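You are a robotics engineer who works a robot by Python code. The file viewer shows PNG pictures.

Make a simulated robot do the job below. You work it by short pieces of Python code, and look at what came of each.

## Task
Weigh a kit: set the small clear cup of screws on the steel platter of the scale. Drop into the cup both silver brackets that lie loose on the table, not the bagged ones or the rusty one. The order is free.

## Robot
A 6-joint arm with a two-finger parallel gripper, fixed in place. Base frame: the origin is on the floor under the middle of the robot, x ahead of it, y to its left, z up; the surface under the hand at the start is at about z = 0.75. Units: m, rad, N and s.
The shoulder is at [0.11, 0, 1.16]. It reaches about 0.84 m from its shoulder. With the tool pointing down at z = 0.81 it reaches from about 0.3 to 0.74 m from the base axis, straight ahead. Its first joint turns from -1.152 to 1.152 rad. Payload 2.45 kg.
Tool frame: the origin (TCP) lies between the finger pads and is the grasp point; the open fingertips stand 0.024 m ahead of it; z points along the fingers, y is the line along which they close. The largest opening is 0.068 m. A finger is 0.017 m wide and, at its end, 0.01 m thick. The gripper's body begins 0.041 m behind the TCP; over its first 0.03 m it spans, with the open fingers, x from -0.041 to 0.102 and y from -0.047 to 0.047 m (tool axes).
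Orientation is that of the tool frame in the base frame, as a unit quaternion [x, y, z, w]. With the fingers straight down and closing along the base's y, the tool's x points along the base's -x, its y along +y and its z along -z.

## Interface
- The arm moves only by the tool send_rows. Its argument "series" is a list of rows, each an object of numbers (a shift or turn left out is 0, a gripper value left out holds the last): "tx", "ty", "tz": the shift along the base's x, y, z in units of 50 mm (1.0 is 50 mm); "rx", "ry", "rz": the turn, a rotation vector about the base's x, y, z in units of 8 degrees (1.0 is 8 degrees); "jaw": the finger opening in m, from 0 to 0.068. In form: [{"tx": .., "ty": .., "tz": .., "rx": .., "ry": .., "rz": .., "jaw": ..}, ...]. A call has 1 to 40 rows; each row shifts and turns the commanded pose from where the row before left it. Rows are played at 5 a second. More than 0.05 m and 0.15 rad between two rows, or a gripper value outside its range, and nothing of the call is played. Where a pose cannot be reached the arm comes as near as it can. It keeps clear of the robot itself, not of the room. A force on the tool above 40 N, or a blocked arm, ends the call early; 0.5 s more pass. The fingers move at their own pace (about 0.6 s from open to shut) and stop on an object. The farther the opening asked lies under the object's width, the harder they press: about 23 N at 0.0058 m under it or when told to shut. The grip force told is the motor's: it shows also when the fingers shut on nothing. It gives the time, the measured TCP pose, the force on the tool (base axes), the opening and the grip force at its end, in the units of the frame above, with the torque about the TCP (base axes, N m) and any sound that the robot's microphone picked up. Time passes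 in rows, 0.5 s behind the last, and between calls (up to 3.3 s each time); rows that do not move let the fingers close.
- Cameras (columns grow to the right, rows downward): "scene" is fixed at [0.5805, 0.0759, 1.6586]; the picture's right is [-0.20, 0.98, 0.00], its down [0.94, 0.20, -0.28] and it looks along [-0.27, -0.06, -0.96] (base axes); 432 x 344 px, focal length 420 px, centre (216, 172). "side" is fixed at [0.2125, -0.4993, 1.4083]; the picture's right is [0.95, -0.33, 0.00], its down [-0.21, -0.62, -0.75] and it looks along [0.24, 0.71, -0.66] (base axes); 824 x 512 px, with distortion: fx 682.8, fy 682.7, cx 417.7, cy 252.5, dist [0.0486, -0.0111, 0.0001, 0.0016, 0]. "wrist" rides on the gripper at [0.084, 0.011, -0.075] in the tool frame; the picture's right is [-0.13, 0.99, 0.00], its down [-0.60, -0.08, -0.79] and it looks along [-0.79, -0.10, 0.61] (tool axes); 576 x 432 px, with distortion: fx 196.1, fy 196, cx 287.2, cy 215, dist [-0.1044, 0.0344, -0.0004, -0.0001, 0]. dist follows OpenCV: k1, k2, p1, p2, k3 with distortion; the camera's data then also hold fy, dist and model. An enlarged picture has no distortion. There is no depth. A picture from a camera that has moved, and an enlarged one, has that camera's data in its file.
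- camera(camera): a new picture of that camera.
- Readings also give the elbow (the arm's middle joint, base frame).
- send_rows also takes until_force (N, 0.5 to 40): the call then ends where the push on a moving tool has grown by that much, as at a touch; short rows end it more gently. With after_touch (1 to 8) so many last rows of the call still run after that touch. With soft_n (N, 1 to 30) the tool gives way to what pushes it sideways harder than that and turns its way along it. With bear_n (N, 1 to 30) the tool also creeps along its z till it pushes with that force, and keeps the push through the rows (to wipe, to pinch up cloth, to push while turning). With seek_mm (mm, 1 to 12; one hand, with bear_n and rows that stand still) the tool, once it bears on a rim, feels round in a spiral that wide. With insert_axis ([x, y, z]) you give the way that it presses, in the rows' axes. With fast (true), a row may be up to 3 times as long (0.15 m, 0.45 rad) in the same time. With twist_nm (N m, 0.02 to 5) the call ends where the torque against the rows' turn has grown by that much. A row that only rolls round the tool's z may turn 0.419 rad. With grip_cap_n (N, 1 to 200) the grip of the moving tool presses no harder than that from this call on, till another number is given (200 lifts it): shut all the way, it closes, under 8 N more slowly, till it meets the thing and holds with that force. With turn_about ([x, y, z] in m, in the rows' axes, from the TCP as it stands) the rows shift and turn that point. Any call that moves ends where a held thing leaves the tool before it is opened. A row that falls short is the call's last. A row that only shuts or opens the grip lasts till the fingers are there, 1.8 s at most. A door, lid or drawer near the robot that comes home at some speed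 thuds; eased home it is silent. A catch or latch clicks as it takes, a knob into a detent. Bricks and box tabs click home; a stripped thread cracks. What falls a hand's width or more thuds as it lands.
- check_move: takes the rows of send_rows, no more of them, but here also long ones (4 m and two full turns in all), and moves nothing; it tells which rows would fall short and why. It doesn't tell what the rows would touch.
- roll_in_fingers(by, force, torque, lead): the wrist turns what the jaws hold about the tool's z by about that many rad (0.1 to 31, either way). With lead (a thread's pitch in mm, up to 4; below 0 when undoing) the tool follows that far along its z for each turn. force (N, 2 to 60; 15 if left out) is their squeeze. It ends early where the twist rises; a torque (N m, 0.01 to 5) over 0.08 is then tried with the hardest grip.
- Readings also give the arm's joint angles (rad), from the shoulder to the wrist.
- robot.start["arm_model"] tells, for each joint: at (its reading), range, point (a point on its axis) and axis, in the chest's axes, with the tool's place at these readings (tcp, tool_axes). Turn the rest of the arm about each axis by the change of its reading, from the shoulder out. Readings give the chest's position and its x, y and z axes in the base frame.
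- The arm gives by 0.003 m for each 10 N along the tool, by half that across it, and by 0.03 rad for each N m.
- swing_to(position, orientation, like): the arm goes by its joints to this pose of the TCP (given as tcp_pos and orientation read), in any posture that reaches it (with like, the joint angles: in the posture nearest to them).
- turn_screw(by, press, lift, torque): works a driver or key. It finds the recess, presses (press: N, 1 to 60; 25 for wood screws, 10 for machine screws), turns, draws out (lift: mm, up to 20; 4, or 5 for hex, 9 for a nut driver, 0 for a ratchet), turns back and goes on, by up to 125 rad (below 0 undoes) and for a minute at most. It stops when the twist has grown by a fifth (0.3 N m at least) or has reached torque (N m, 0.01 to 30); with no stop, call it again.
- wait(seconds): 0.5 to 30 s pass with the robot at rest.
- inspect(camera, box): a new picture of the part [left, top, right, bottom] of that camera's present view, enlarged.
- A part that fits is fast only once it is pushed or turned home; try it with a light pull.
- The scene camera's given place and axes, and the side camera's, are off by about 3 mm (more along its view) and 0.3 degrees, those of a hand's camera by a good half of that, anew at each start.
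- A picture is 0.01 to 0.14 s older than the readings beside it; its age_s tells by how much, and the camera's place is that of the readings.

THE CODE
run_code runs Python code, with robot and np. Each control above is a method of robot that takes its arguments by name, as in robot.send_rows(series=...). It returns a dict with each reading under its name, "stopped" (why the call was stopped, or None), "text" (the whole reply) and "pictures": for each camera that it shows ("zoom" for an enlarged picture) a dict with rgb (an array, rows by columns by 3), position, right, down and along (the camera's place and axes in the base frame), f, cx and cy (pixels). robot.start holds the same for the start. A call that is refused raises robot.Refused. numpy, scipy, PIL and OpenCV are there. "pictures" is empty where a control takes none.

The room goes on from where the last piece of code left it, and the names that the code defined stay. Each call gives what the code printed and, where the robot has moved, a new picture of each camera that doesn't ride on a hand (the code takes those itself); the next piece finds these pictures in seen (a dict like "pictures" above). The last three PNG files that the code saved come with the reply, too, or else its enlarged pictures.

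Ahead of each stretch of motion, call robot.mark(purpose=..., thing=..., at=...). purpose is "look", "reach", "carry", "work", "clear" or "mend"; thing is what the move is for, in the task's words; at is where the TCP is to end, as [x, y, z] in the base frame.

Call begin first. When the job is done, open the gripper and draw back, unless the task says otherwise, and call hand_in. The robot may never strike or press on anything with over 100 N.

Request:
begin()

```text
The code runs in /workdir/runs/start0.
t: 0.0
tcp_pos: [0.4352, 0.0227, 1.0692]
orientation: [0.0, 1.0, 0.0, 0.0]
force: [-0.6, -0.2, -0.6]
moment: [-0.02, 0.0, -0.02]
gripper_width: 0.0678
grasp_force: 0.0
joint angles: [-0.068, 0.117, 0.0, 2.25, 0.0, 0.773, 0.068]
elbow: [0.1778, 0.0024, 1.473]
chest position: [0.11, -0.0001, 1.1599]
chest axes: [[1.0, -0.0002, 0.0], [0.0002, 1.0, 0.0], [0.0, 0.0, 1.0]]
at 0 s; pictures: scene, side
```

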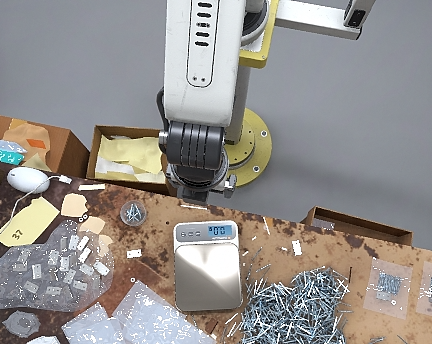

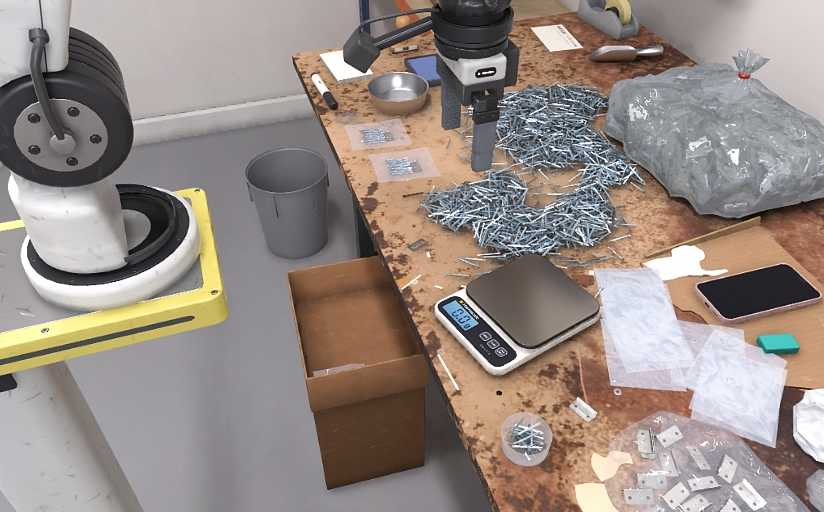

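```python
from PIL import Image
import cv2, json
print(robot.start.keys())
print(robot.start['arm_model'])
def save(p,name,scale=1):
    im=Image.fromarray(p['rgb'] if isinstance(p,dict) else p)
    if scale!=1: im=im.resize((int(im.width*scale),int(im.height*scale)),Image.BICUBIC)
    im.save(name+'.png')
def info(p): return {k:v for k,v in p.items() if k!='rgb'}
a=robot.inspect(camera='scene',box=[90,170,330,344]); print(a['text']); a=a['pictures']['zoom']; save(a,'a'); print(info(a),a['rgb'].shape)
b=robot.inspect(camera='side',box=[380,220,700,490])['pictures']['zoom']; save(b,'b'); print(info(b),b['rgb'].shape)
w=robot.camera(camera='wrist')['pictures']['wrist']; save(w,'w',2); print(info(w))
```

```text
dict_keys(['stopped', 'text', 't', 'tcp_pos', 'orientation', 'force', 'moment', 'gripper_width', 'grasp_force', 'joint angles', 'elbow', 'chest position', 'chest axes', 'pictures', 'arm_model'])
{'at': [-0.06807, 0.11764, 0.0, 2.25043, 0.0, 0.77353, 0.06824], 'range': [[-1.11701, 1.11701], [-0.31416, 2.70526], [0.0, 0.0], [0.03491, 2.56563], [-2.86234, 2.86234], [-2.00713, 2.00713], [-3.00197, 3.00197]], 'point': [[0.0, 0.0, -0.118], [0.0, 0.0, 0.0], [0.0111, 0.0008, 0.0944], [0.0655, 0.0045, 0.3112], [0.1625, 0.0111, 0.2527], [0.3252, 0.0221, 0.0857], [0.3252, 0.0221, 0.0197]], 'axis': [[0.0, 0.0, -1.0], [-0.0679, 0.9977, 0.0], [0.0, 0.0, 0.0], [-0.0679, 0.9977, 0.0], [0.697, 0.0475, -0.7155], [-0.0679, 0.9977, 0.0], [0.0, 0.0, -1.0]], 'slides': [False, False, False, False, False, False, False], 'tcp': [0.3252, 0.0221, -0.0913], 'tool_axes': [[-1.0, 0.0002, 0.0], [0.0002, 1.0, 0.0], [0.0, 0.0, -1.0]]}
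1.80 times; it has an f, cx and cy of its own
{'position': array([0.5805, 0.0759, 1.6586]), 'right': array([-0.2041,  0.9789,  0.    ]), 'down': array([ 0.94  ,  0.196 , -0.2793]), 'along': array([-0.2735, -0.057 , -0.9602]), 'f': 756.1, 'cx': 226.8, 'cy': 34.4, 'age_s': 0.042} (344, 432, 3)
{'position': array([ 0.2125, -0.4993,  1.4083]), 'right': array([ 0.9456, -0.3254,  0.    ]), 'down': array([-0.2144, -0.6229, -0.7524]), 'along': array([ 0.2448,  0.7114, -0.6587]), 'f': 1298.8, 'cx': 181.9, 'cy': 61.7, 'age_s': 0.027} (511, 824, 3)
{'position': array([0.352 , 0.0315, 1.1445]), 'right': array([1.291e-01, 9.917e-01, 7.000e-04]), 'down': array([ 0.6043, -0.0792,  0.7929]), 'along': array([ 0.7863, -0.102 , -0.6094]), 'f': 196.1, 'cx': 287.2, 'cy': 215.0, 'fy': 196.0, 'dist': array([-1.044e-01,  3.440e-02, -4.000e-04, -1.000e-04,  0.000e+00]), 'model': 'radial', 'age_s': 0.039}
at 0 s; pictures: a.png, b.png, w.png
```

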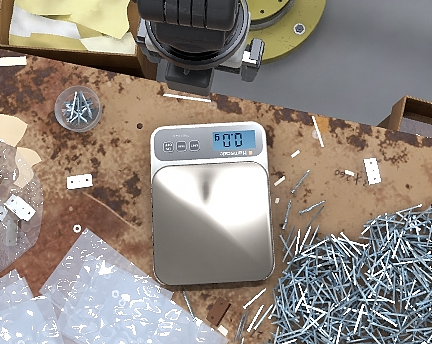

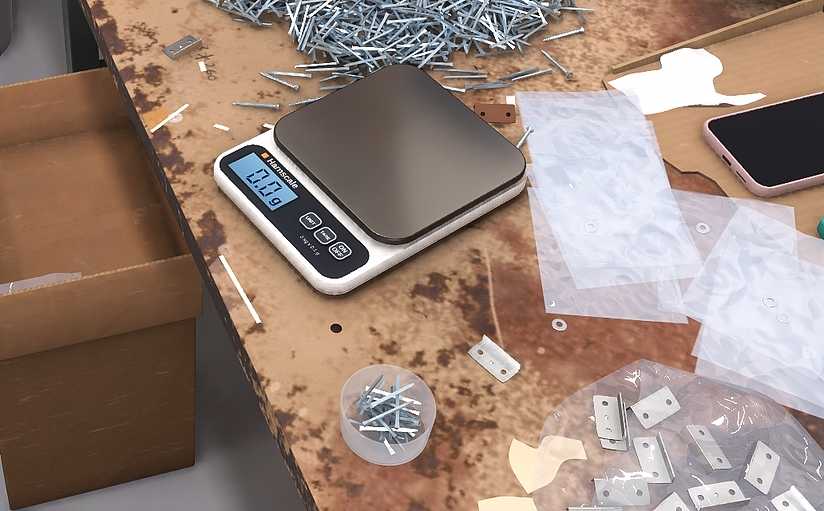

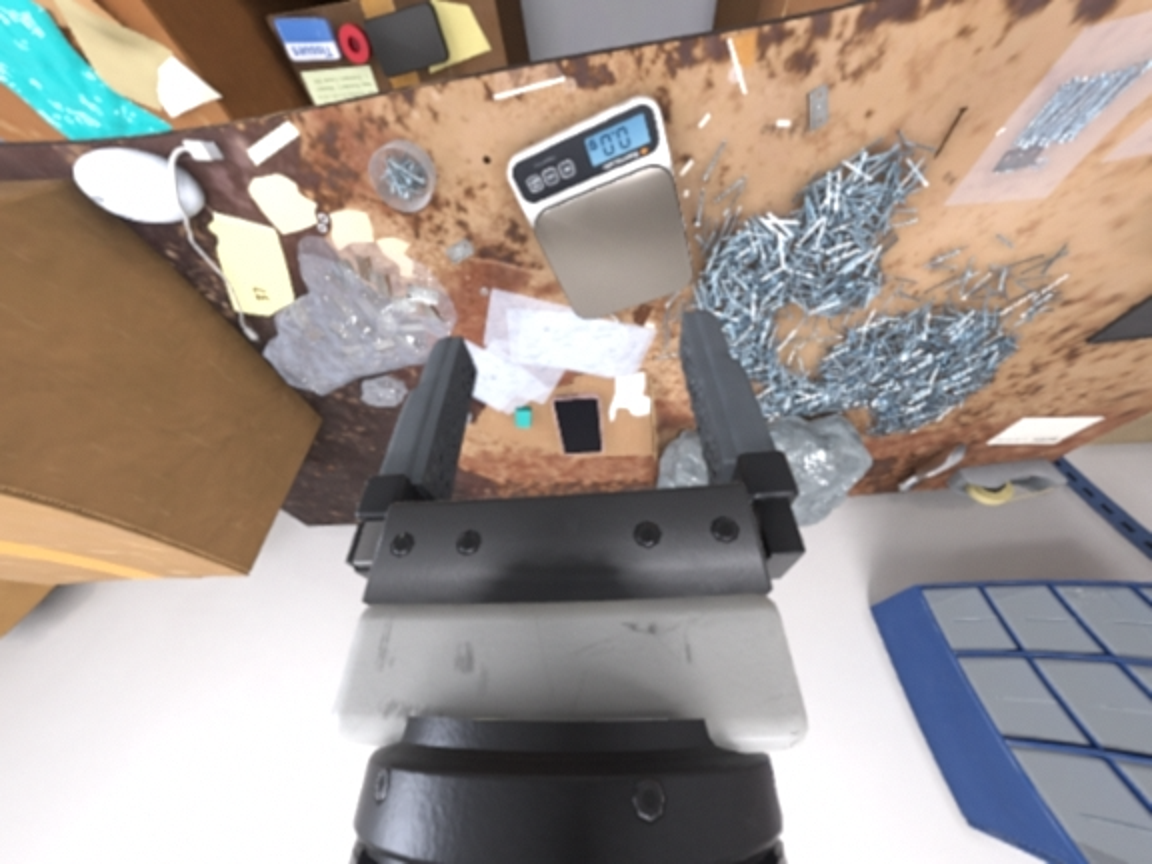

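```python
Z={}
def zoom(cam,c,half,name,scale=1):
    W,H={'scene':(432,344),'side':(824,512),'wrist':(576,432)}[cam]
    hw=half; hh=half*H/W
    box=[int(round(c[0]-hw)),int(round(c[1]-hh)),int(round(c[0]+hw)),int(round(c[1]+hh))]
    r=robot.inspect(camera=cam,box=box); p=r['pictures']['zoom']; Z[name]=p; save(p,name,scale); print(name,box,r['text'],p['f'],p['cx'],p['cy'],p['rgb'].shape)
    return p
zoom('side',(527,438),68,'side_cup',1.5)
zoom('side',(583,409),50,'side_b1',1.5)
zoom('side',(418,245),50,'side_b2',1.5)
```

```text
side_cup [459, 396, 595, 480] 6.10 times; it has an f, cx and cy of its own 4163.8 -249.8 -869.3 (511, 824, 3)
side_b1 [533, 378, 633, 440] 8.26 times; it has an f, cx and cy of its own 5639.6 -943.3 -1029.5 (511, 824, 3)
side_b2 [368, 214, 468, 276] 8.24 times; it has an f, cx and cy of its own 5624.9 409.6 317.3 (511, 824, 3)
at 0 s; pictures: side_cup.png, side_b1.png, side_b2.png
```

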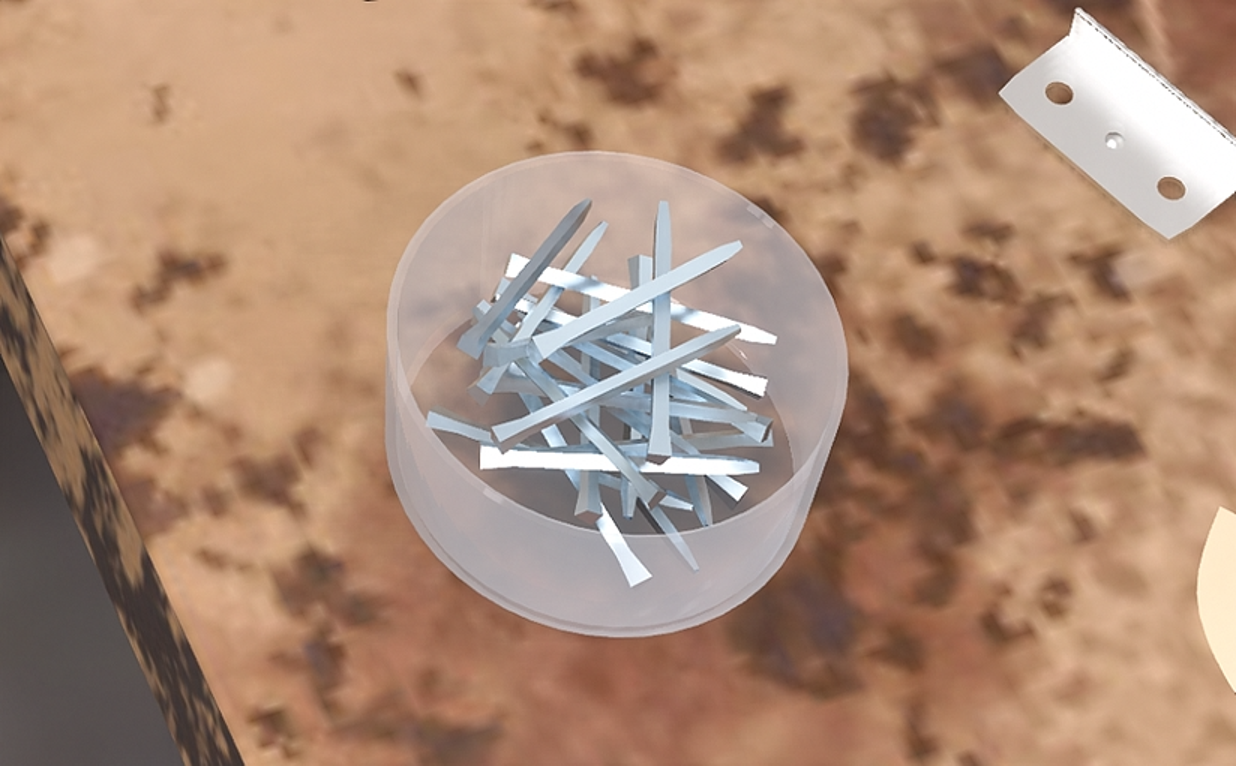

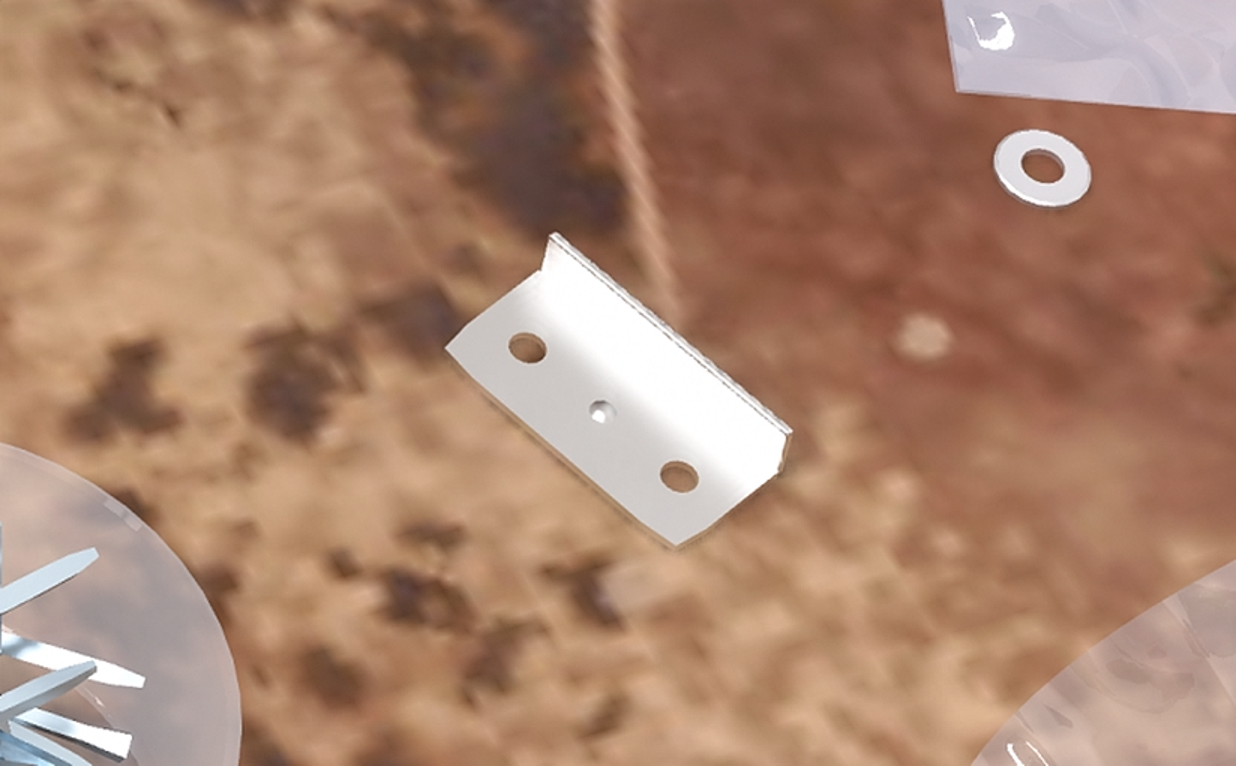

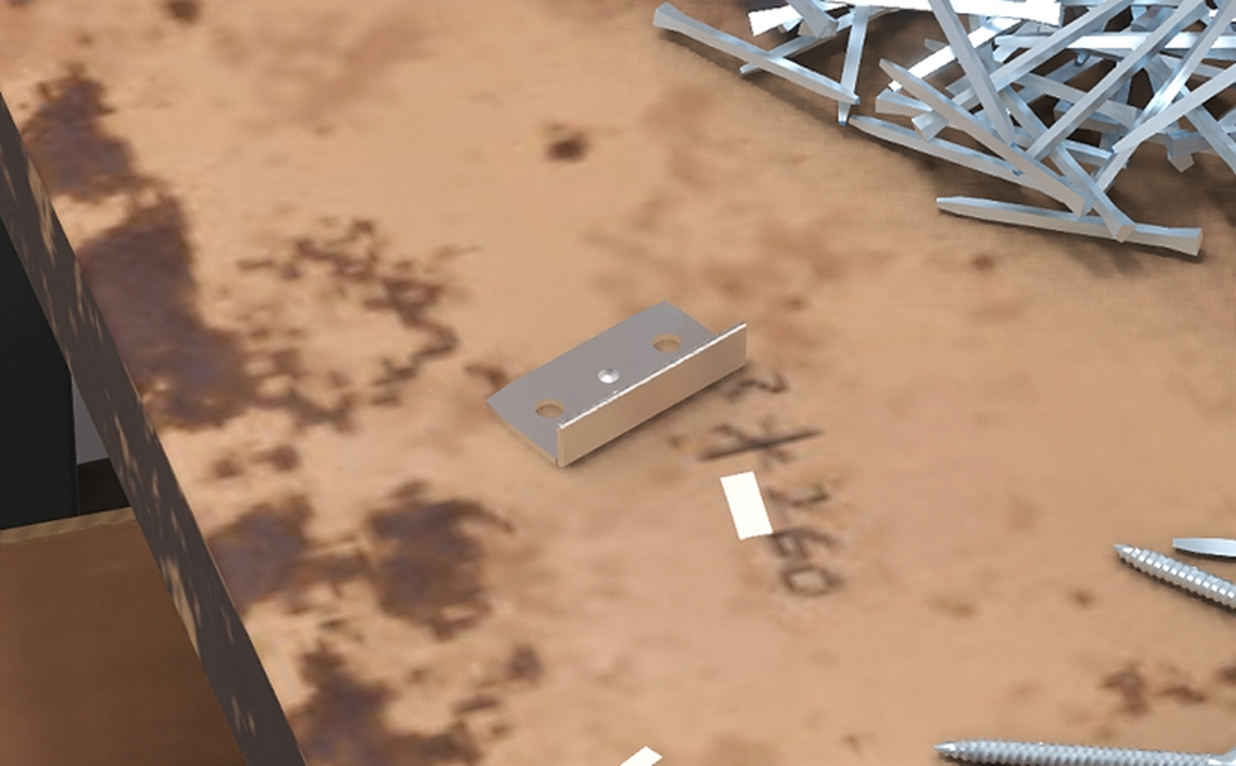

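```python
zoom('scene',(134,213),30,'sc_cup',2)
zoom('scene',(134,253),24,'sc_b1',2)
zoom('scene',(297,248),24,'sc_b2',2)
```

```text
sc_cup [104, 189, 164, 237] 7.17 times; it has an f, cx and cy of its own 3010.5 803.7 -121.8 (344, 432, 3)
sc_b1 [110, 234, 158, 272] 9.00 times; it has an f, cx and cy of its own 3780.6 954.0 -557.0 (344, 432, 3)
sc_b2 [273, 229, 321, 267] 9.00 times; it has an f, cx and cy of its own 3780.6 -513.0 -512.0 (344, 432, 3)
at 0 s; pictures: sc_cup.png, sc_b1.png, sc_b2.png
```

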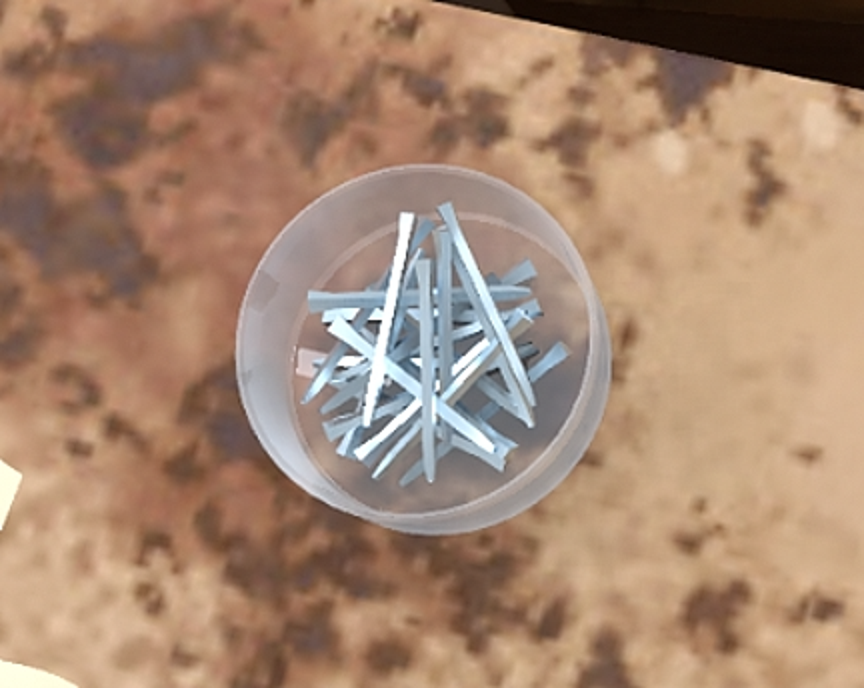

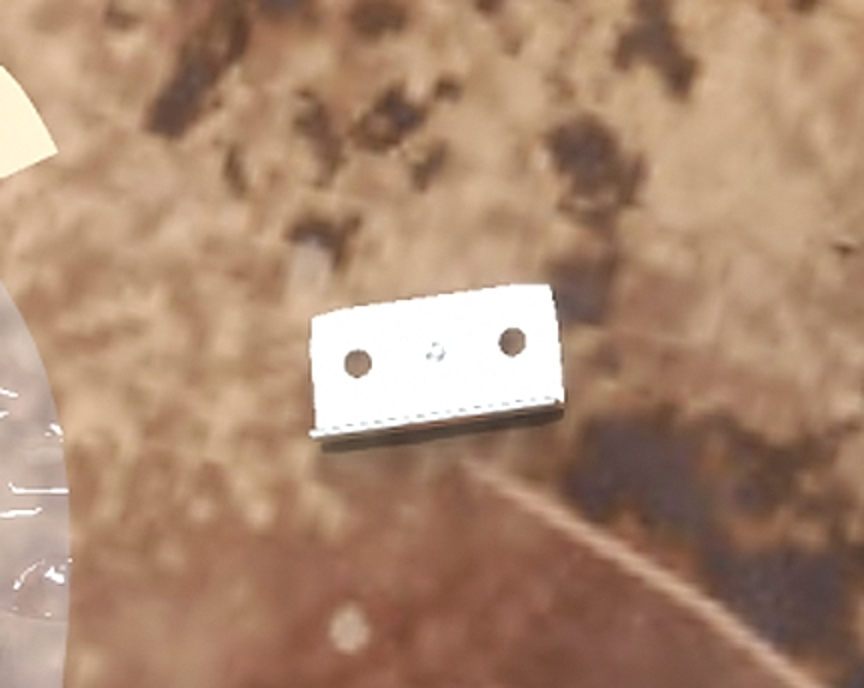

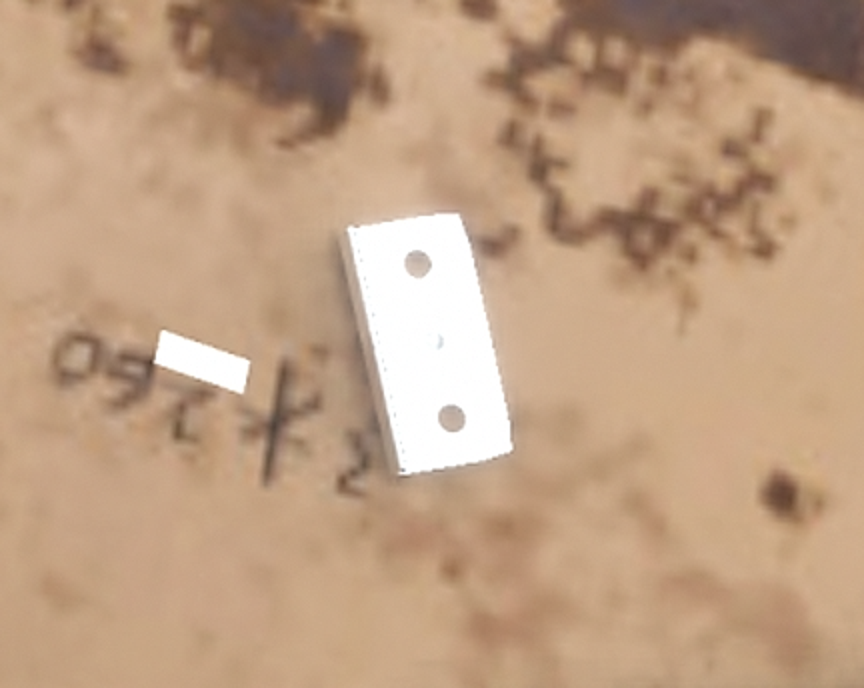

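```python
zoom('wrist',(201,89),40,'w_cup',1.5)
zoom('wrist',(230,126),40,'w_b1',1.5)
zoom('wrist',(409,54),40,'w_b2',1.5)
def ray(p,uv,s=1):
    # uv in pixels of the picture scaled by s
    u=(uv[0]+.5)/s-.5; v=(uv[1]+.5)/s-.5
    if 'dist' in p:
        K=np.array([[p['f'],0,p['cx']],[0,p.get('fy',p['f']),p['cy']],[0,0,1]])
        x,y=cv2.undistortPoints(np.array([[[u,v]]],float),K,np.array(p['dist']))[0,0]
    else: x=(u-p['cx'])/p['f']; y=(v-p['cy'])/p['f']
    d=np.array(p['along'])+x*np.array(p['right'])+y*np.array(p['down'])
    return np.array(p['position']),d/np.linalg.norm(d)
def tri(*rays):
    A=np.zeros((3,3));b=np.zeros(3)
    for o,d in rays:
        M=np.eye(3)-np.outer(d,d);A+=M;b+=M@o
    X=np.linalg.solve(A,b)
    return X,[np.linalg.norm(np.cross(X-o,d)) for o,d in rays]
def onz(r,z):
    o,d=r; return o+d*(z-o[2])/d[2]
def proj(p,X,s=1):
    X=np.atleast_2d(X)-p['position']
    c=np.stack([X@p['right'],X@p['down'],X@p['along']],1)
    if 'dist' in p:
        K=np.array([[p['f'],0,p['cx']],[0,p.get('fy',p['f']),p['cy']],[0,0,1]])
        uv=cv2.projectPoints(c,np.zeros(3),np.zeros(3),K,np.array(p['dist']))[0][:,0]
    else: uv=c[:,:2]/c[:,2:]*p['f']+[p['cx'],p['cy']]
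    return (uv+.5)*s-.5
np.set_printoptions(precision=4,suppress=True)
pairs={'b1h1':('b1',(512,342),(527,348)),'b1h2':('b1',(357,363),(679,476)),'b1c':('b1',(435,352),(602,411)),
'b1f1':('b1',(560,402),(554,235)),'b1f2':('b1',(311,434),(791,432)),
'b2h1':('b2',(418,263),(550,409)),'b2h2':('b2',(452,418),(667,343)),'b2c':('b2',(435,341),(608,376)),'b2f1':('b2',(349,229),(561,427)),'b2f2':('b2',(402,473),(745,323))}
for k,(n,s,d) in pairs.items():
    r1=ray(Z['sc_'+n],s,2); r2=ray(Z['side_'+n],d,1.5)
    print(k,tri(r1,r2),onz(r1,.751),onz(r2,.751))
```

```text
w_cup [161, 59, 241, 119] 6.23 times; it has an f, cx and cy of its own 1221.7 861.0 1051.1 (435, 576, 3)
w_b1 [190, 96, 270, 156] 6.56 times; it has an f, cx and cy of its own 1286.8 682.2 826.4 (435, 576, 3)
w_b2 [369, 24, 449, 84] 6.35 times; it has an f, cx and cy of its own 1244.9 -544.4 1315.5 (435, 576, 3)
b1h1 (array([ 0.5352, -0.1047,  0.7561]), [np.float64(0.004350136104968848), np.float64(0.004350136104968815)]) [ 0.5314 -0.1032  0.751 ] [ 0.5415 -0.104   0.751 ]
b1h2 (array([ 0.5413, -0.122 ,  0.7562]), [np.float64(0.0044118265121162676), np.float64(0.004411826512116306)]) [ 0.5375 -0.1205  0.751 ] [ 0.5478 -0.1213  0.751 ]
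b1c (array([ 0.5382, -0.1133,  0.7562]), [np.float64(0.0043954213456440195), np.float64(0.004395421345644007)]) [ 0.5344 -0.1118  0.751 ] [ 0.5446 -0.1126  0.751 ]
b1f1 (array([ 0.5413, -0.0967,  0.7607]), [np.float64(0.00467683491735831), np.float64(0.004676834917358388)]) [ 0.537  -0.0958  0.751 ] [ 0.5503 -0.0932  0.751 ]
b1f2 (array([ 0.5506, -0.1241,  0.7615]), [np.float64(0.004520652668923664), np.float64(0.004520652668923662)]) [ 0.5466 -0.1237  0.751 ] [ 0.5601 -0.1204  0.751 ]
b2h1 (array([0.4478, 0.2197, 0.758 ]), [np.float64(0.004019523914043017), np.float64(0.004019523914043126)]) [0.4431 0.2229 0.751 ] [0.4534 0.2246 0.751 ]
b2h2 (array([0.4648, 0.2264, 0.7581]), [np.float64(0.003961803797205934), np.float64(0.003961803797205998)]) [0.4603 0.2296 0.751 ] [0.4707 0.2316 0.751 ]
b2c (array([0.4563, 0.2231, 0.7579]), [np.float64(0.0039186572370680526), np.float64(0.0039186572370680855)]) [0.4518 0.2263 0.751 ] [0.462  0.2281 0.751 ]
b2f1 (array([0.4461, 0.2104, 0.7632]), [np.float64(0.0038744257435743977), np.float64(0.003874425743574282)]) [0.4408 0.2142 0.751 ] [0.4536 0.2211 0.751 ]
b2f2 (array([0.4728, 0.2208, 0.7634]), [np.float64(0.0037959407621226153), np.float64(0.0037959407621225385)]) [0.4679 0.2248 0.751 ] [0.4808 0.232  0.751 ]
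at 0 s; pictures: w_cup.png, w_b1.png, w_b2.png
```

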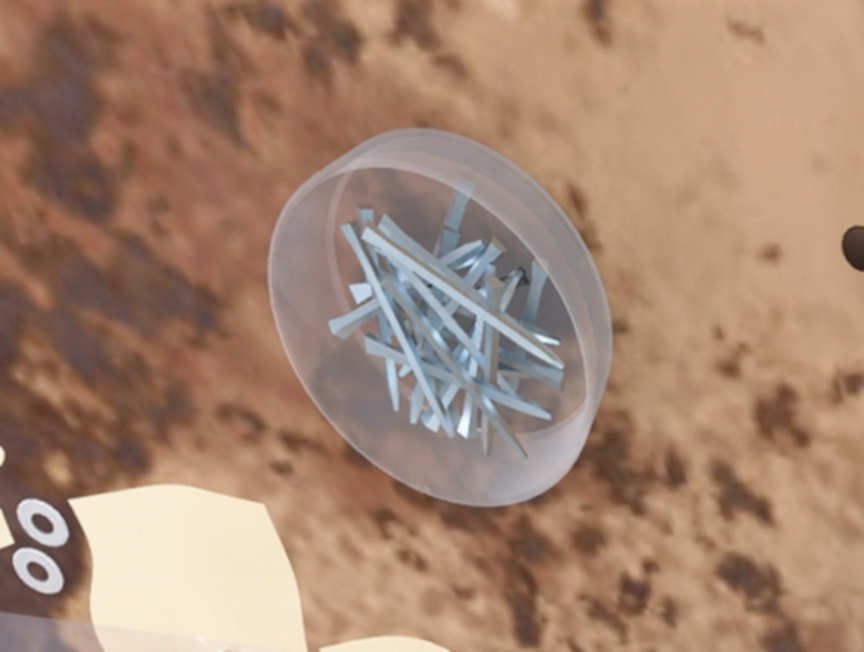

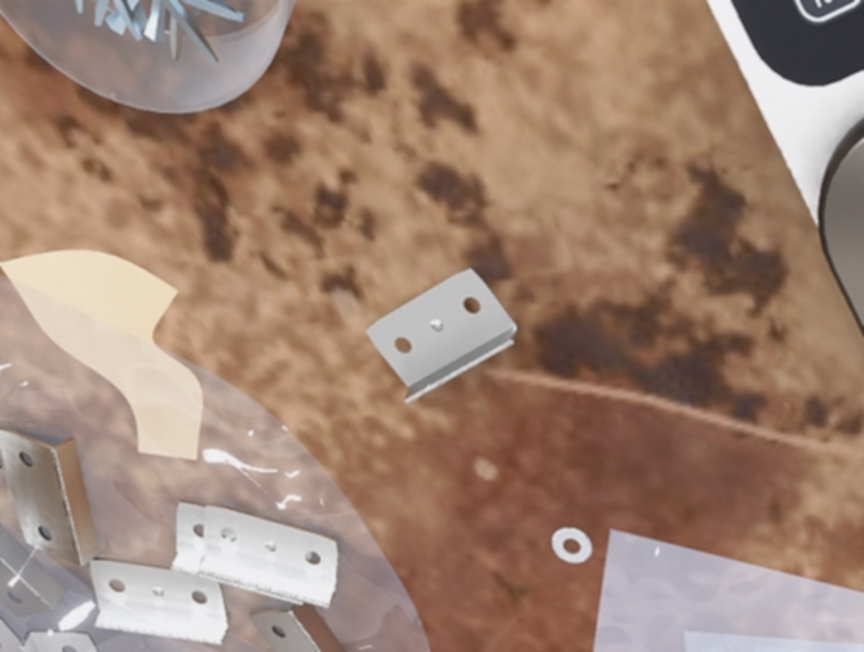

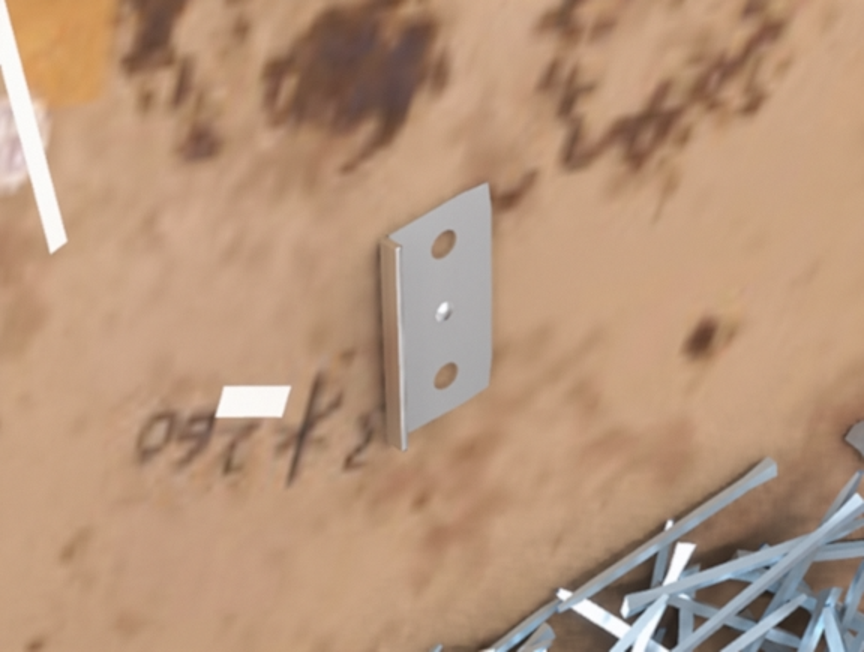

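```python
wp={'b1h1':(471,305),'b1h2':(403,345),'b1c':(437,325),'b1f1':(513,341),'b1f2':(407,401),'b2h1':(443,244),'b2h2':(445,376),'b2c':(444,311),'b2f1':(398,247),'b2f2':(404,449)}
for k,(n,s,d) in pairs.items():
    r1=ray(Z['sc_'+n],s,2); r2=ray(Z['side_'+n],d,1.5); r3=ray(Z['w_'+n],wp[k],1.5)
    X,e=tri(r1,r2,r3)
    print(k,X,np.array(e),'| w',onz(r3,.751),'| side+w',tri(r2,r3)[0],round(tri(r2,r3)[1][0],4),'| sc+w',tri(r1,r3)[0],round(tri(r1,r3)[1][0],4))
zoom('side',(470,125),85,'side_g',1.5)
zoom('wrist',(290,190),110,'w_g',2)
zoom('scene',(200,195),40,'sc_g',2)
```

```text
b1h1 [ 0.5341 -0.1049  0.7545] [0.0035 0.0055 0.0026] | w [ 0.5329 -0.1061  0.751 ] | side+w [ 0.5361 -0.1061  0.7532] 0.0038 | sc+w [ 0.5313 -0.1036  0.7549] 0.0012
b1h2 [ 0.5403 -0.122   0.7544] [0.0035 0.0056 0.0026] | w [ 0.5391 -0.1232  0.751 ] | side+w [ 0.5425 -0.1232  0.7529] 0.0039 | sc+w [ 0.5374 -0.1206  0.755 ] 0.001
b1c [ 0.5372 -0.1134  0.7545] [0.0035 0.0056 0.0026] | w [ 0.5359 -0.1146  0.751 ] | side+w [ 0.5393 -0.1146  0.753 ] 0.0039 | sc+w [ 0.5343 -0.112   0.755 ] 0.0011
b1f1 [ 0.5401 -0.0971  0.7593] [0.0039 0.0057 0.0027] | w [ 0.5412 -0.1001  0.751 ] | side+w [ 0.5422 -0.0985  0.758 ] 0.0039 | sc+w [ 0.5371 -0.0956  0.7602] 0.0015
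b1f2 [ 0.5497 -0.124   0.7594] [0.0035 0.0058 0.0027] | w [ 0.5509 -0.127   0.751 ] | side+w [ 0.5521 -0.1252  0.7576] 0.004 | sc+w [ 0.5467 -0.1226  0.7598] 0.0009
b2h1 [0.4461 0.2192 0.7561] [0.0036 0.0053 0.0039] | w [0.4439 0.219  0.751 ] | side+w [0.4455 0.2135 0.7613] 0.0041 | sc+w [0.4437 0.2221 0.7476] 0.0017
b2h2 [0.4632 0.226  0.7559] [0.0035 0.0054 0.0039] | w [0.461  0.2258 0.751 ] | side+w [0.4625 0.2206 0.7608] 0.0042 | sc+w [0.461  0.2288 0.7478] 0.0017
b2c [0.4546 0.2226 0.7559] [0.0035 0.0053 0.0039] | w [0.4524 0.2224 0.751 ] | side+w [0.4539 0.217  0.7611] 0.0041 | sc+w [0.4524 0.2256 0.7474] 0.0017
b2f1 [0.4445 0.2099 0.7613] [0.0034 0.0053 0.0039] | w [0.4433 0.2122 0.751 ] | side+w [0.4439 0.2045 0.7663] 0.0041 | sc+w [0.4421 0.2127 0.7527] 0.0016
b2f2 [0.4711 0.2205 0.7609] [0.0032 0.0054 0.0041] | w [0.4702 0.2228 0.751 ] | side+w [0.4702 0.2154 0.7657] 0.0044 | sc+w [0.469  0.2234 0.7525] 0.0015
side_g [385, 72, 555, 178] 4.84 times; it has an f, cx and cy of its own 3302.7 160.1 870.4 (511, 824, 3)
w_g [180, 108, 400, 272] 2.47 times; it has an f, cx and cy of its own 485.1 280.2 284.2 (435, 576, 3)
sc_g [160, 163, 240, 227] 5.37 times; it has an f, cx and cy of its own 2257.9 302.0 48.4 (344, 432, 3)
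at 0 s; pictures: side_g.png, w_g.png, sc_g.png
```

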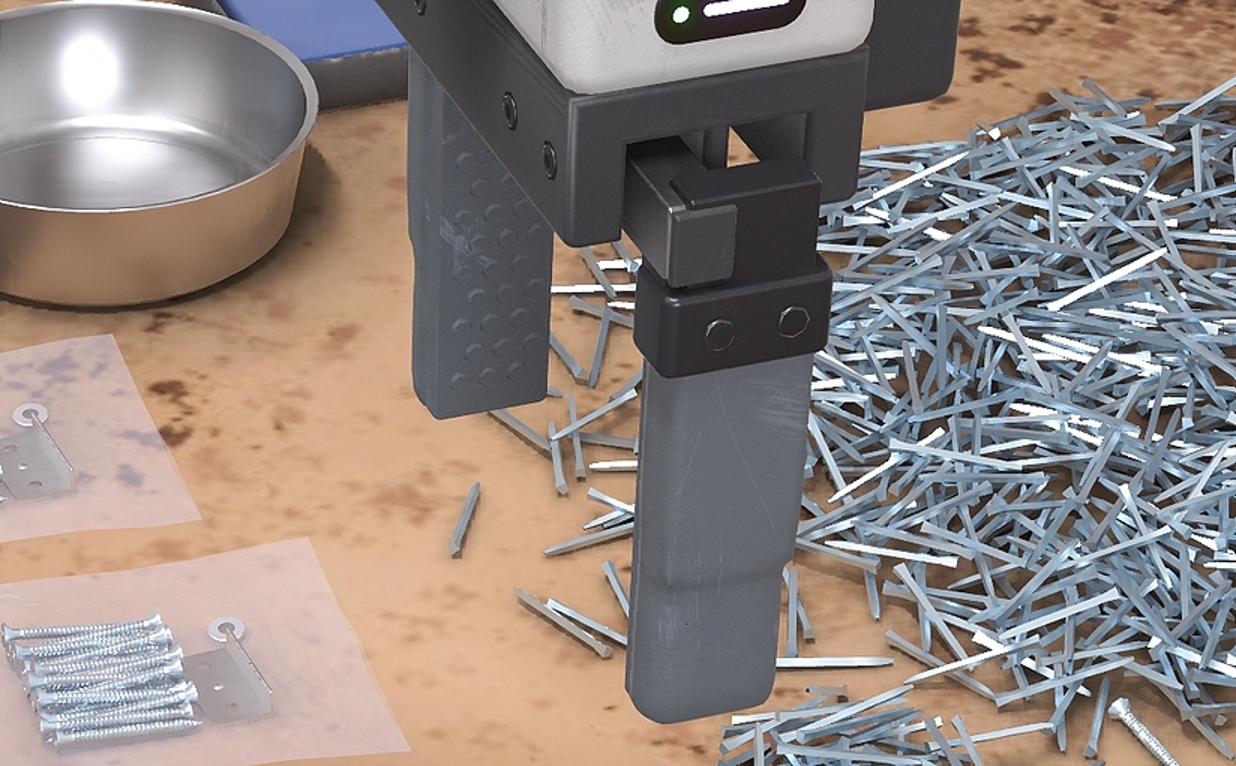

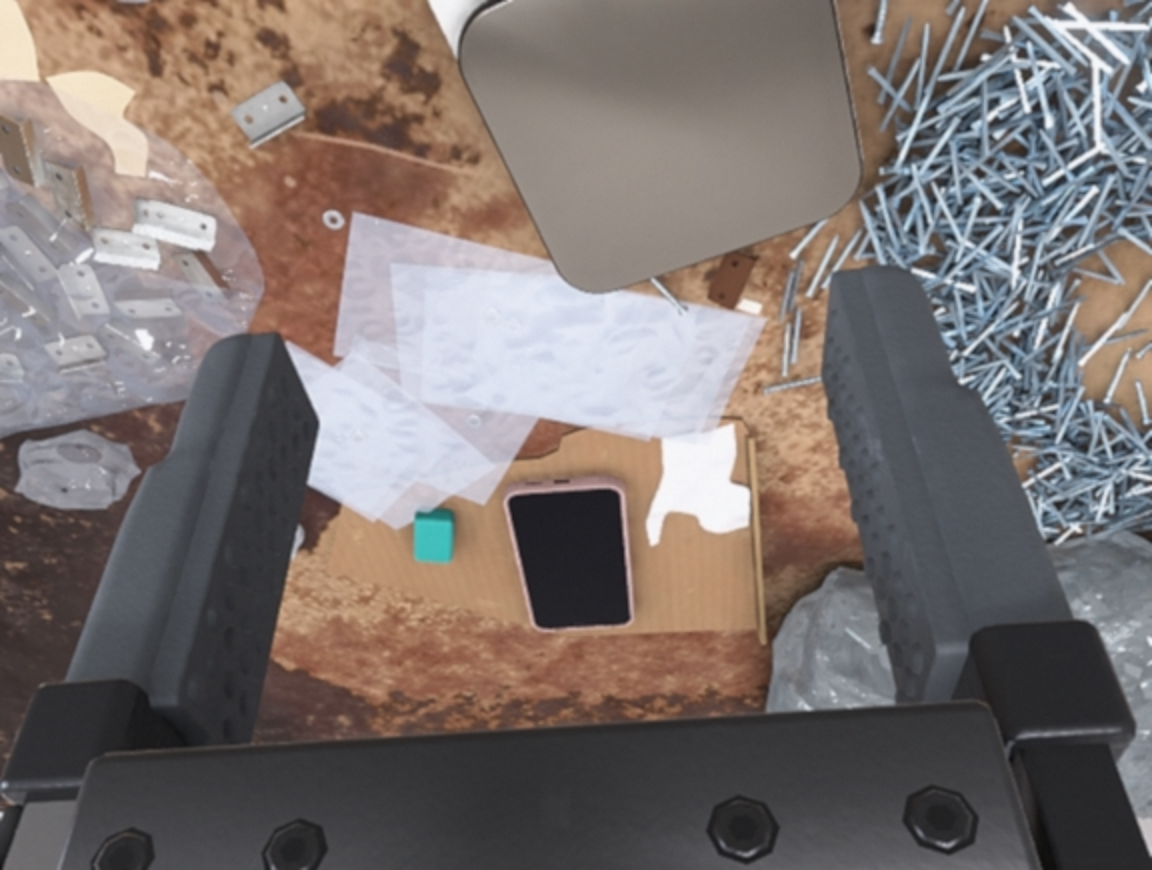

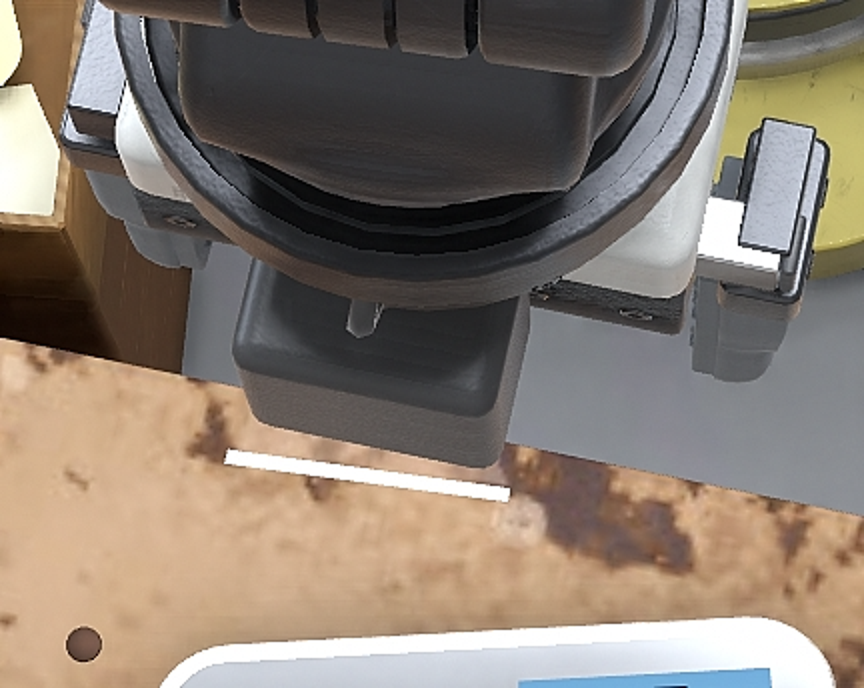

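```python
from scipy.spatial.transform import Rotation as Rot
from scipy.optimize import least_squares
def finger_lines(st):
    R=Rot.from_quat(st['orientation']).as_matrix(); t=np.array(st['tcp_pos']); w=st['gripper_width']/2
    L=[]
    for s in (1,-1):
        c=[np.array([x,s*y,.024]) for x,y in [(-.0085,w),(.0085,w),(.0085,w+.01),(-.0085,w+.01)]]
        for i in range(4):
            L.append((t+R@c[i],t+R@c[(i+1)%4])); L.append((t+R@c[i],t+R@(c[i]-[0,0,.024])))
    return L
def overlay(p,L,name,s=1.5,pts=None):
    im=np.array(Image.fromarray(p['rgb']).resize((int(p['rgb'].shape[1]*s),int(p['rgb'].shape[0]*s)),Image.BICUBIC))
    for a,b in L:
        u=proj(p,np.array([a,b]),s)
        cv2.line(im,tuple((u[0]*16).astype(int).tolist()),tuple((u[1]*16).astype(int).tolist()),(0,255,0),1,cv2.LINE_AA,4)
    if pts is not None:
        for u in proj(p,np.array(pts),s): cv2.circle(im,tuple(u.round().astype(int).tolist()),2,(255,0,0),-1)
    Image.fromarray(im).save(name+'.png')
L=finger_lines(robot.start)
overlay(Z['side_g'],L,'o1',1.5);overlay(Z['w_g'],L,'o2',2);overlay(Z['sc_g'],L,'o3',2)
```

```text
at 0 s; pictures: o1.png, o2.png, o3.png
```

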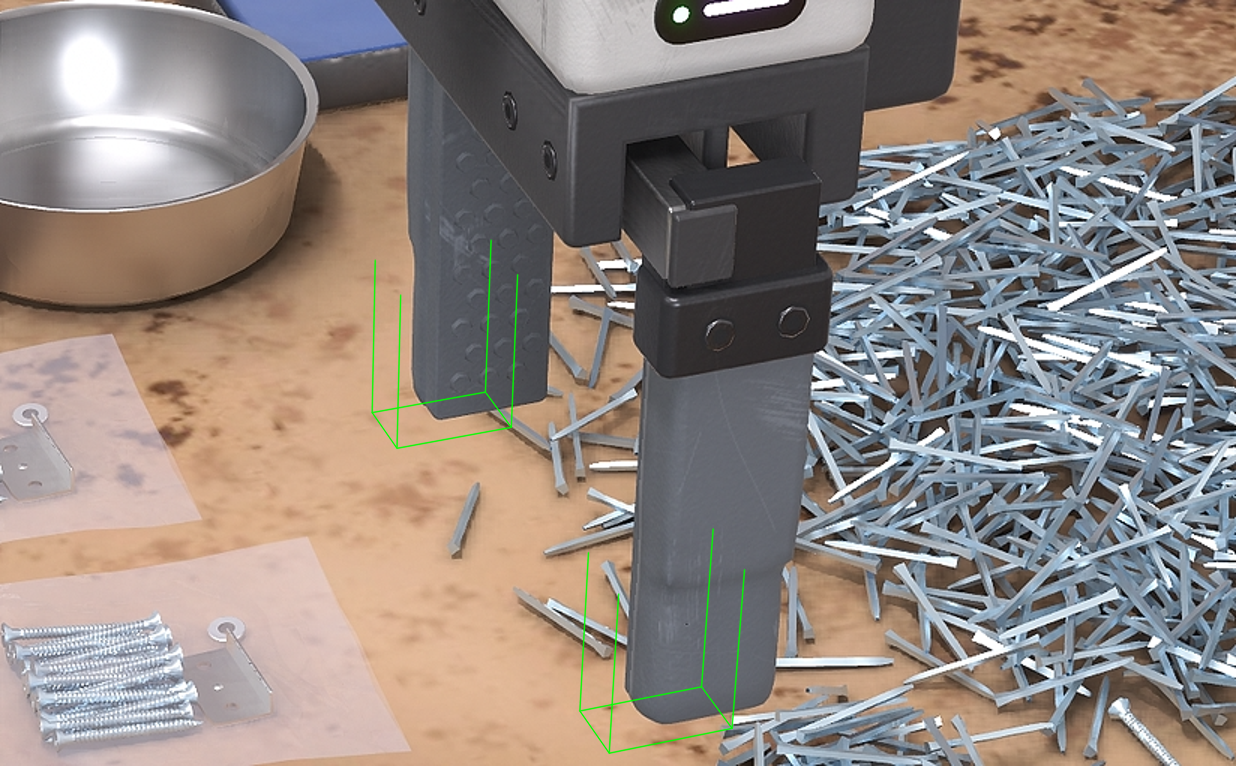

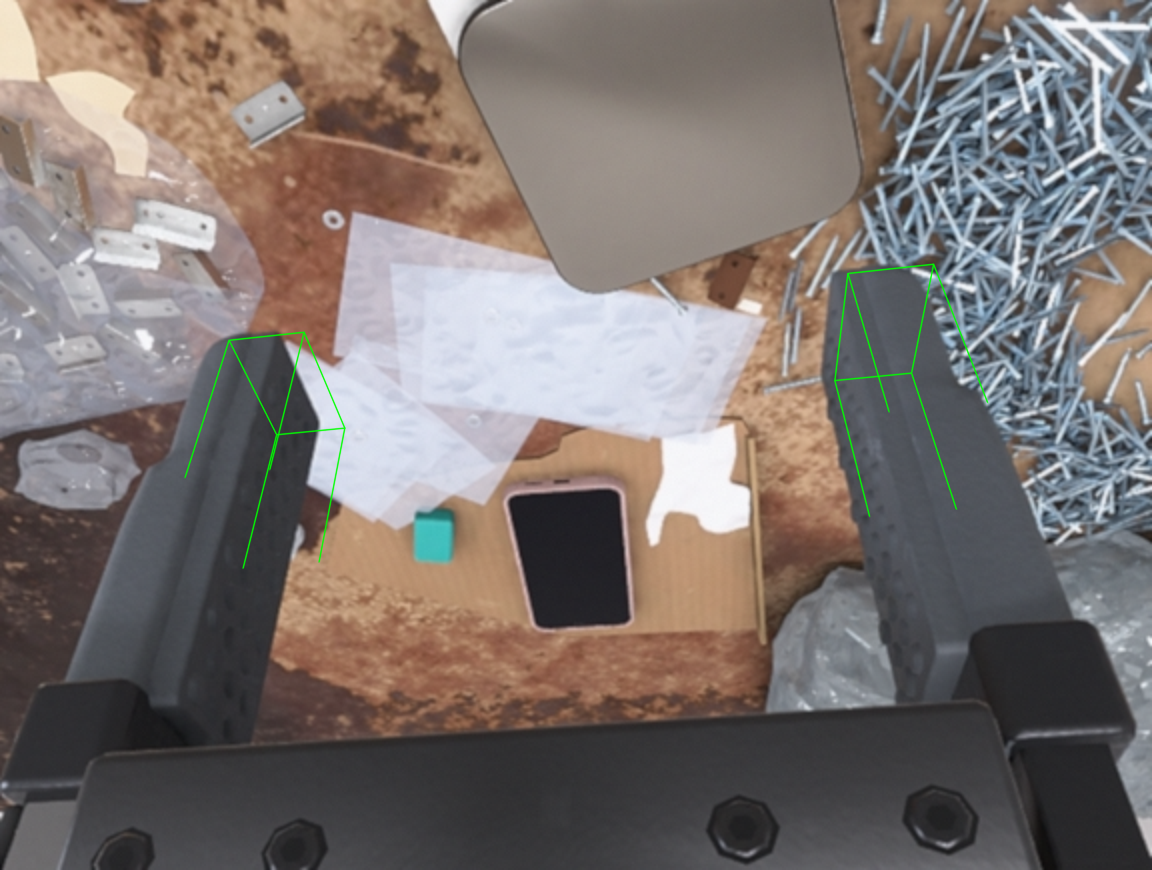

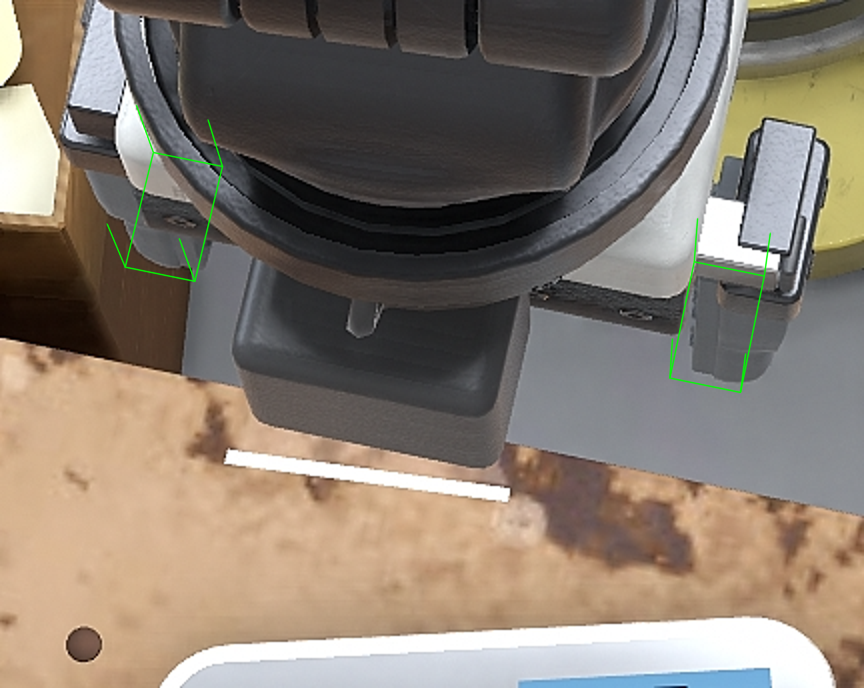

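```python
full={'scene':robot.start['pictures']['scene'],'side':robot.start['pictures']['side'],'wrist':w}
SZ={'scene':(432,344),'side':(824,512),'wrist':(576,432)}
def zat(cam,X,mag=6,base=None):
    base=base or full[cam]
    c=proj(base,np.array(X))[0]; W,H=SZ[cam]; hw=W/mag/2; hh=H/mag/2
    c=[np.clip(c[0],hw,W-hw),np.clip(c[1],hh,H-hh)]
    box=[int(round(c[0]-hw)),int(round(c[1]-hh)),int(round(c[0]+hw)),int(round(c[1]+hh))]
    return robot.inspect(camera=cam,box=box)['pictures']['zoom']
def ortho(p,c,half=.03,res=.0002,z=.75):
    n=int(round(2*half/res))+1
    g=np.linspace(-half,half,n)
    XX,YY=np.meshgrid(c[0]+g,c[1]+g,indexing='ij') # rows x, cols y
    P=np.stack([XX.ravel(),YY.ravel(),np.full(n*n,z)],1)
    uv=proj(p,P).reshape(n,n,2).astype(np.float32)
    return cv2.remap(p['rgb'],uv[...,0],uv[...,1],cv2.INTER_CUBIC)
spots=[(.505,-.10),(.55,-.07),(.45,-.09),(.435,-.18),(.425,.235),(.44,.17),(.45,.27),(.42,.40),(.5,-.145),(.42,.12)]
obs=[];rowsim=[]
def feat(im):
    g=cv2.cvtColor(im,cv2.COLOR_RGB2GRAY).astype(np.float32)
    return cv2.GaussianBlur(g,(0,0),2)-cv2.GaussianBlur(g,(0,0),15)
for i,s in enumerate(spots):
    ps={c:zat(c,[*s,.75],5) for c in full}
    os_={c:ortho(ps[c],s,.03) for c in full}
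    T=feat(os_['scene'])[80:221,80:221]
    o={'scene':(ps['scene'],proj(ps['scene'],[*s,.75])[0])}
    out=[]
    for c in ('side','wrist'):
        m=cv2.matchTemplate(feat(os_[c]),T,cv2.TM_CCOEFF_NORMED); _,mx,_,l=cv2.minMaxLoc(m)
        d=np.array([l[1]-80,l[0]-80])*.0002
        o[c]=(ps[c],proj(ps[c],[s[0]+d[0],s[1]+d[1],.75])[0]); out+= [c,round(mx,2),d]
    obs.append(o); print(s,out)
    rowsim.append(np.vstack([os_[c] for c in full]))
save(np.hstack(rowsim),'orth',.6)
```

```text
(0.505, -0.1) ['side', 0.99, array([ 0.0102, -0.0004]), 'wrist', 0.99, array([ 0.0018, -0.0028])]
(0.55, -0.07) ['side', 1.0, array([ 0.0106, -0.0002]), 'wrist', 0.99, array([ 0.0014, -0.0028])]
(0.45, -0.09) ['side', 0.35, array([0.0096, 0.0008]), 'wrist', 0.95, array([ 0.002 , -0.0032])]
(0.435, -0.18) ['side', 0.98, array([ 0.0094, -0.001 ]), 'wrist', 0.9, array([ 0.0024, -0.003 ])]
(0.425, 0.235) ['side', 0.95, array([0.0102, 0.0022]), 'wrist', 0.97, array([ 0.0008, -0.0038])]
(0.44, 0.17) ['side', 0.99, array([0.0102, 0.0018]), 'wrist', 0.99, array([ 0.001 , -0.0038])]
(0.45, 0.27) ['side', 1.0, array([0.0104, 0.0026]), 'wrist', 1.0, array([ 0.0006, -0.0036])]
(0.42, 0.4) ['side', 1.0, array([0.0104, 0.0038]), 'wrist', 0.26, array([ 0.0008, -0.0036])]
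(0.5, -0.145) ['side', 0.98, array([ 0.01  , -0.0008]), 'wrist', 0.83, array([ 0.0022, -0.0026])]
(0.42, 0.12) ['side', 0.99, array([0.0098, 0.0012]), 'wrist', 1.0, array([ 0.0012, -0.0038])]
at 0 s; pictures: orth.png
```

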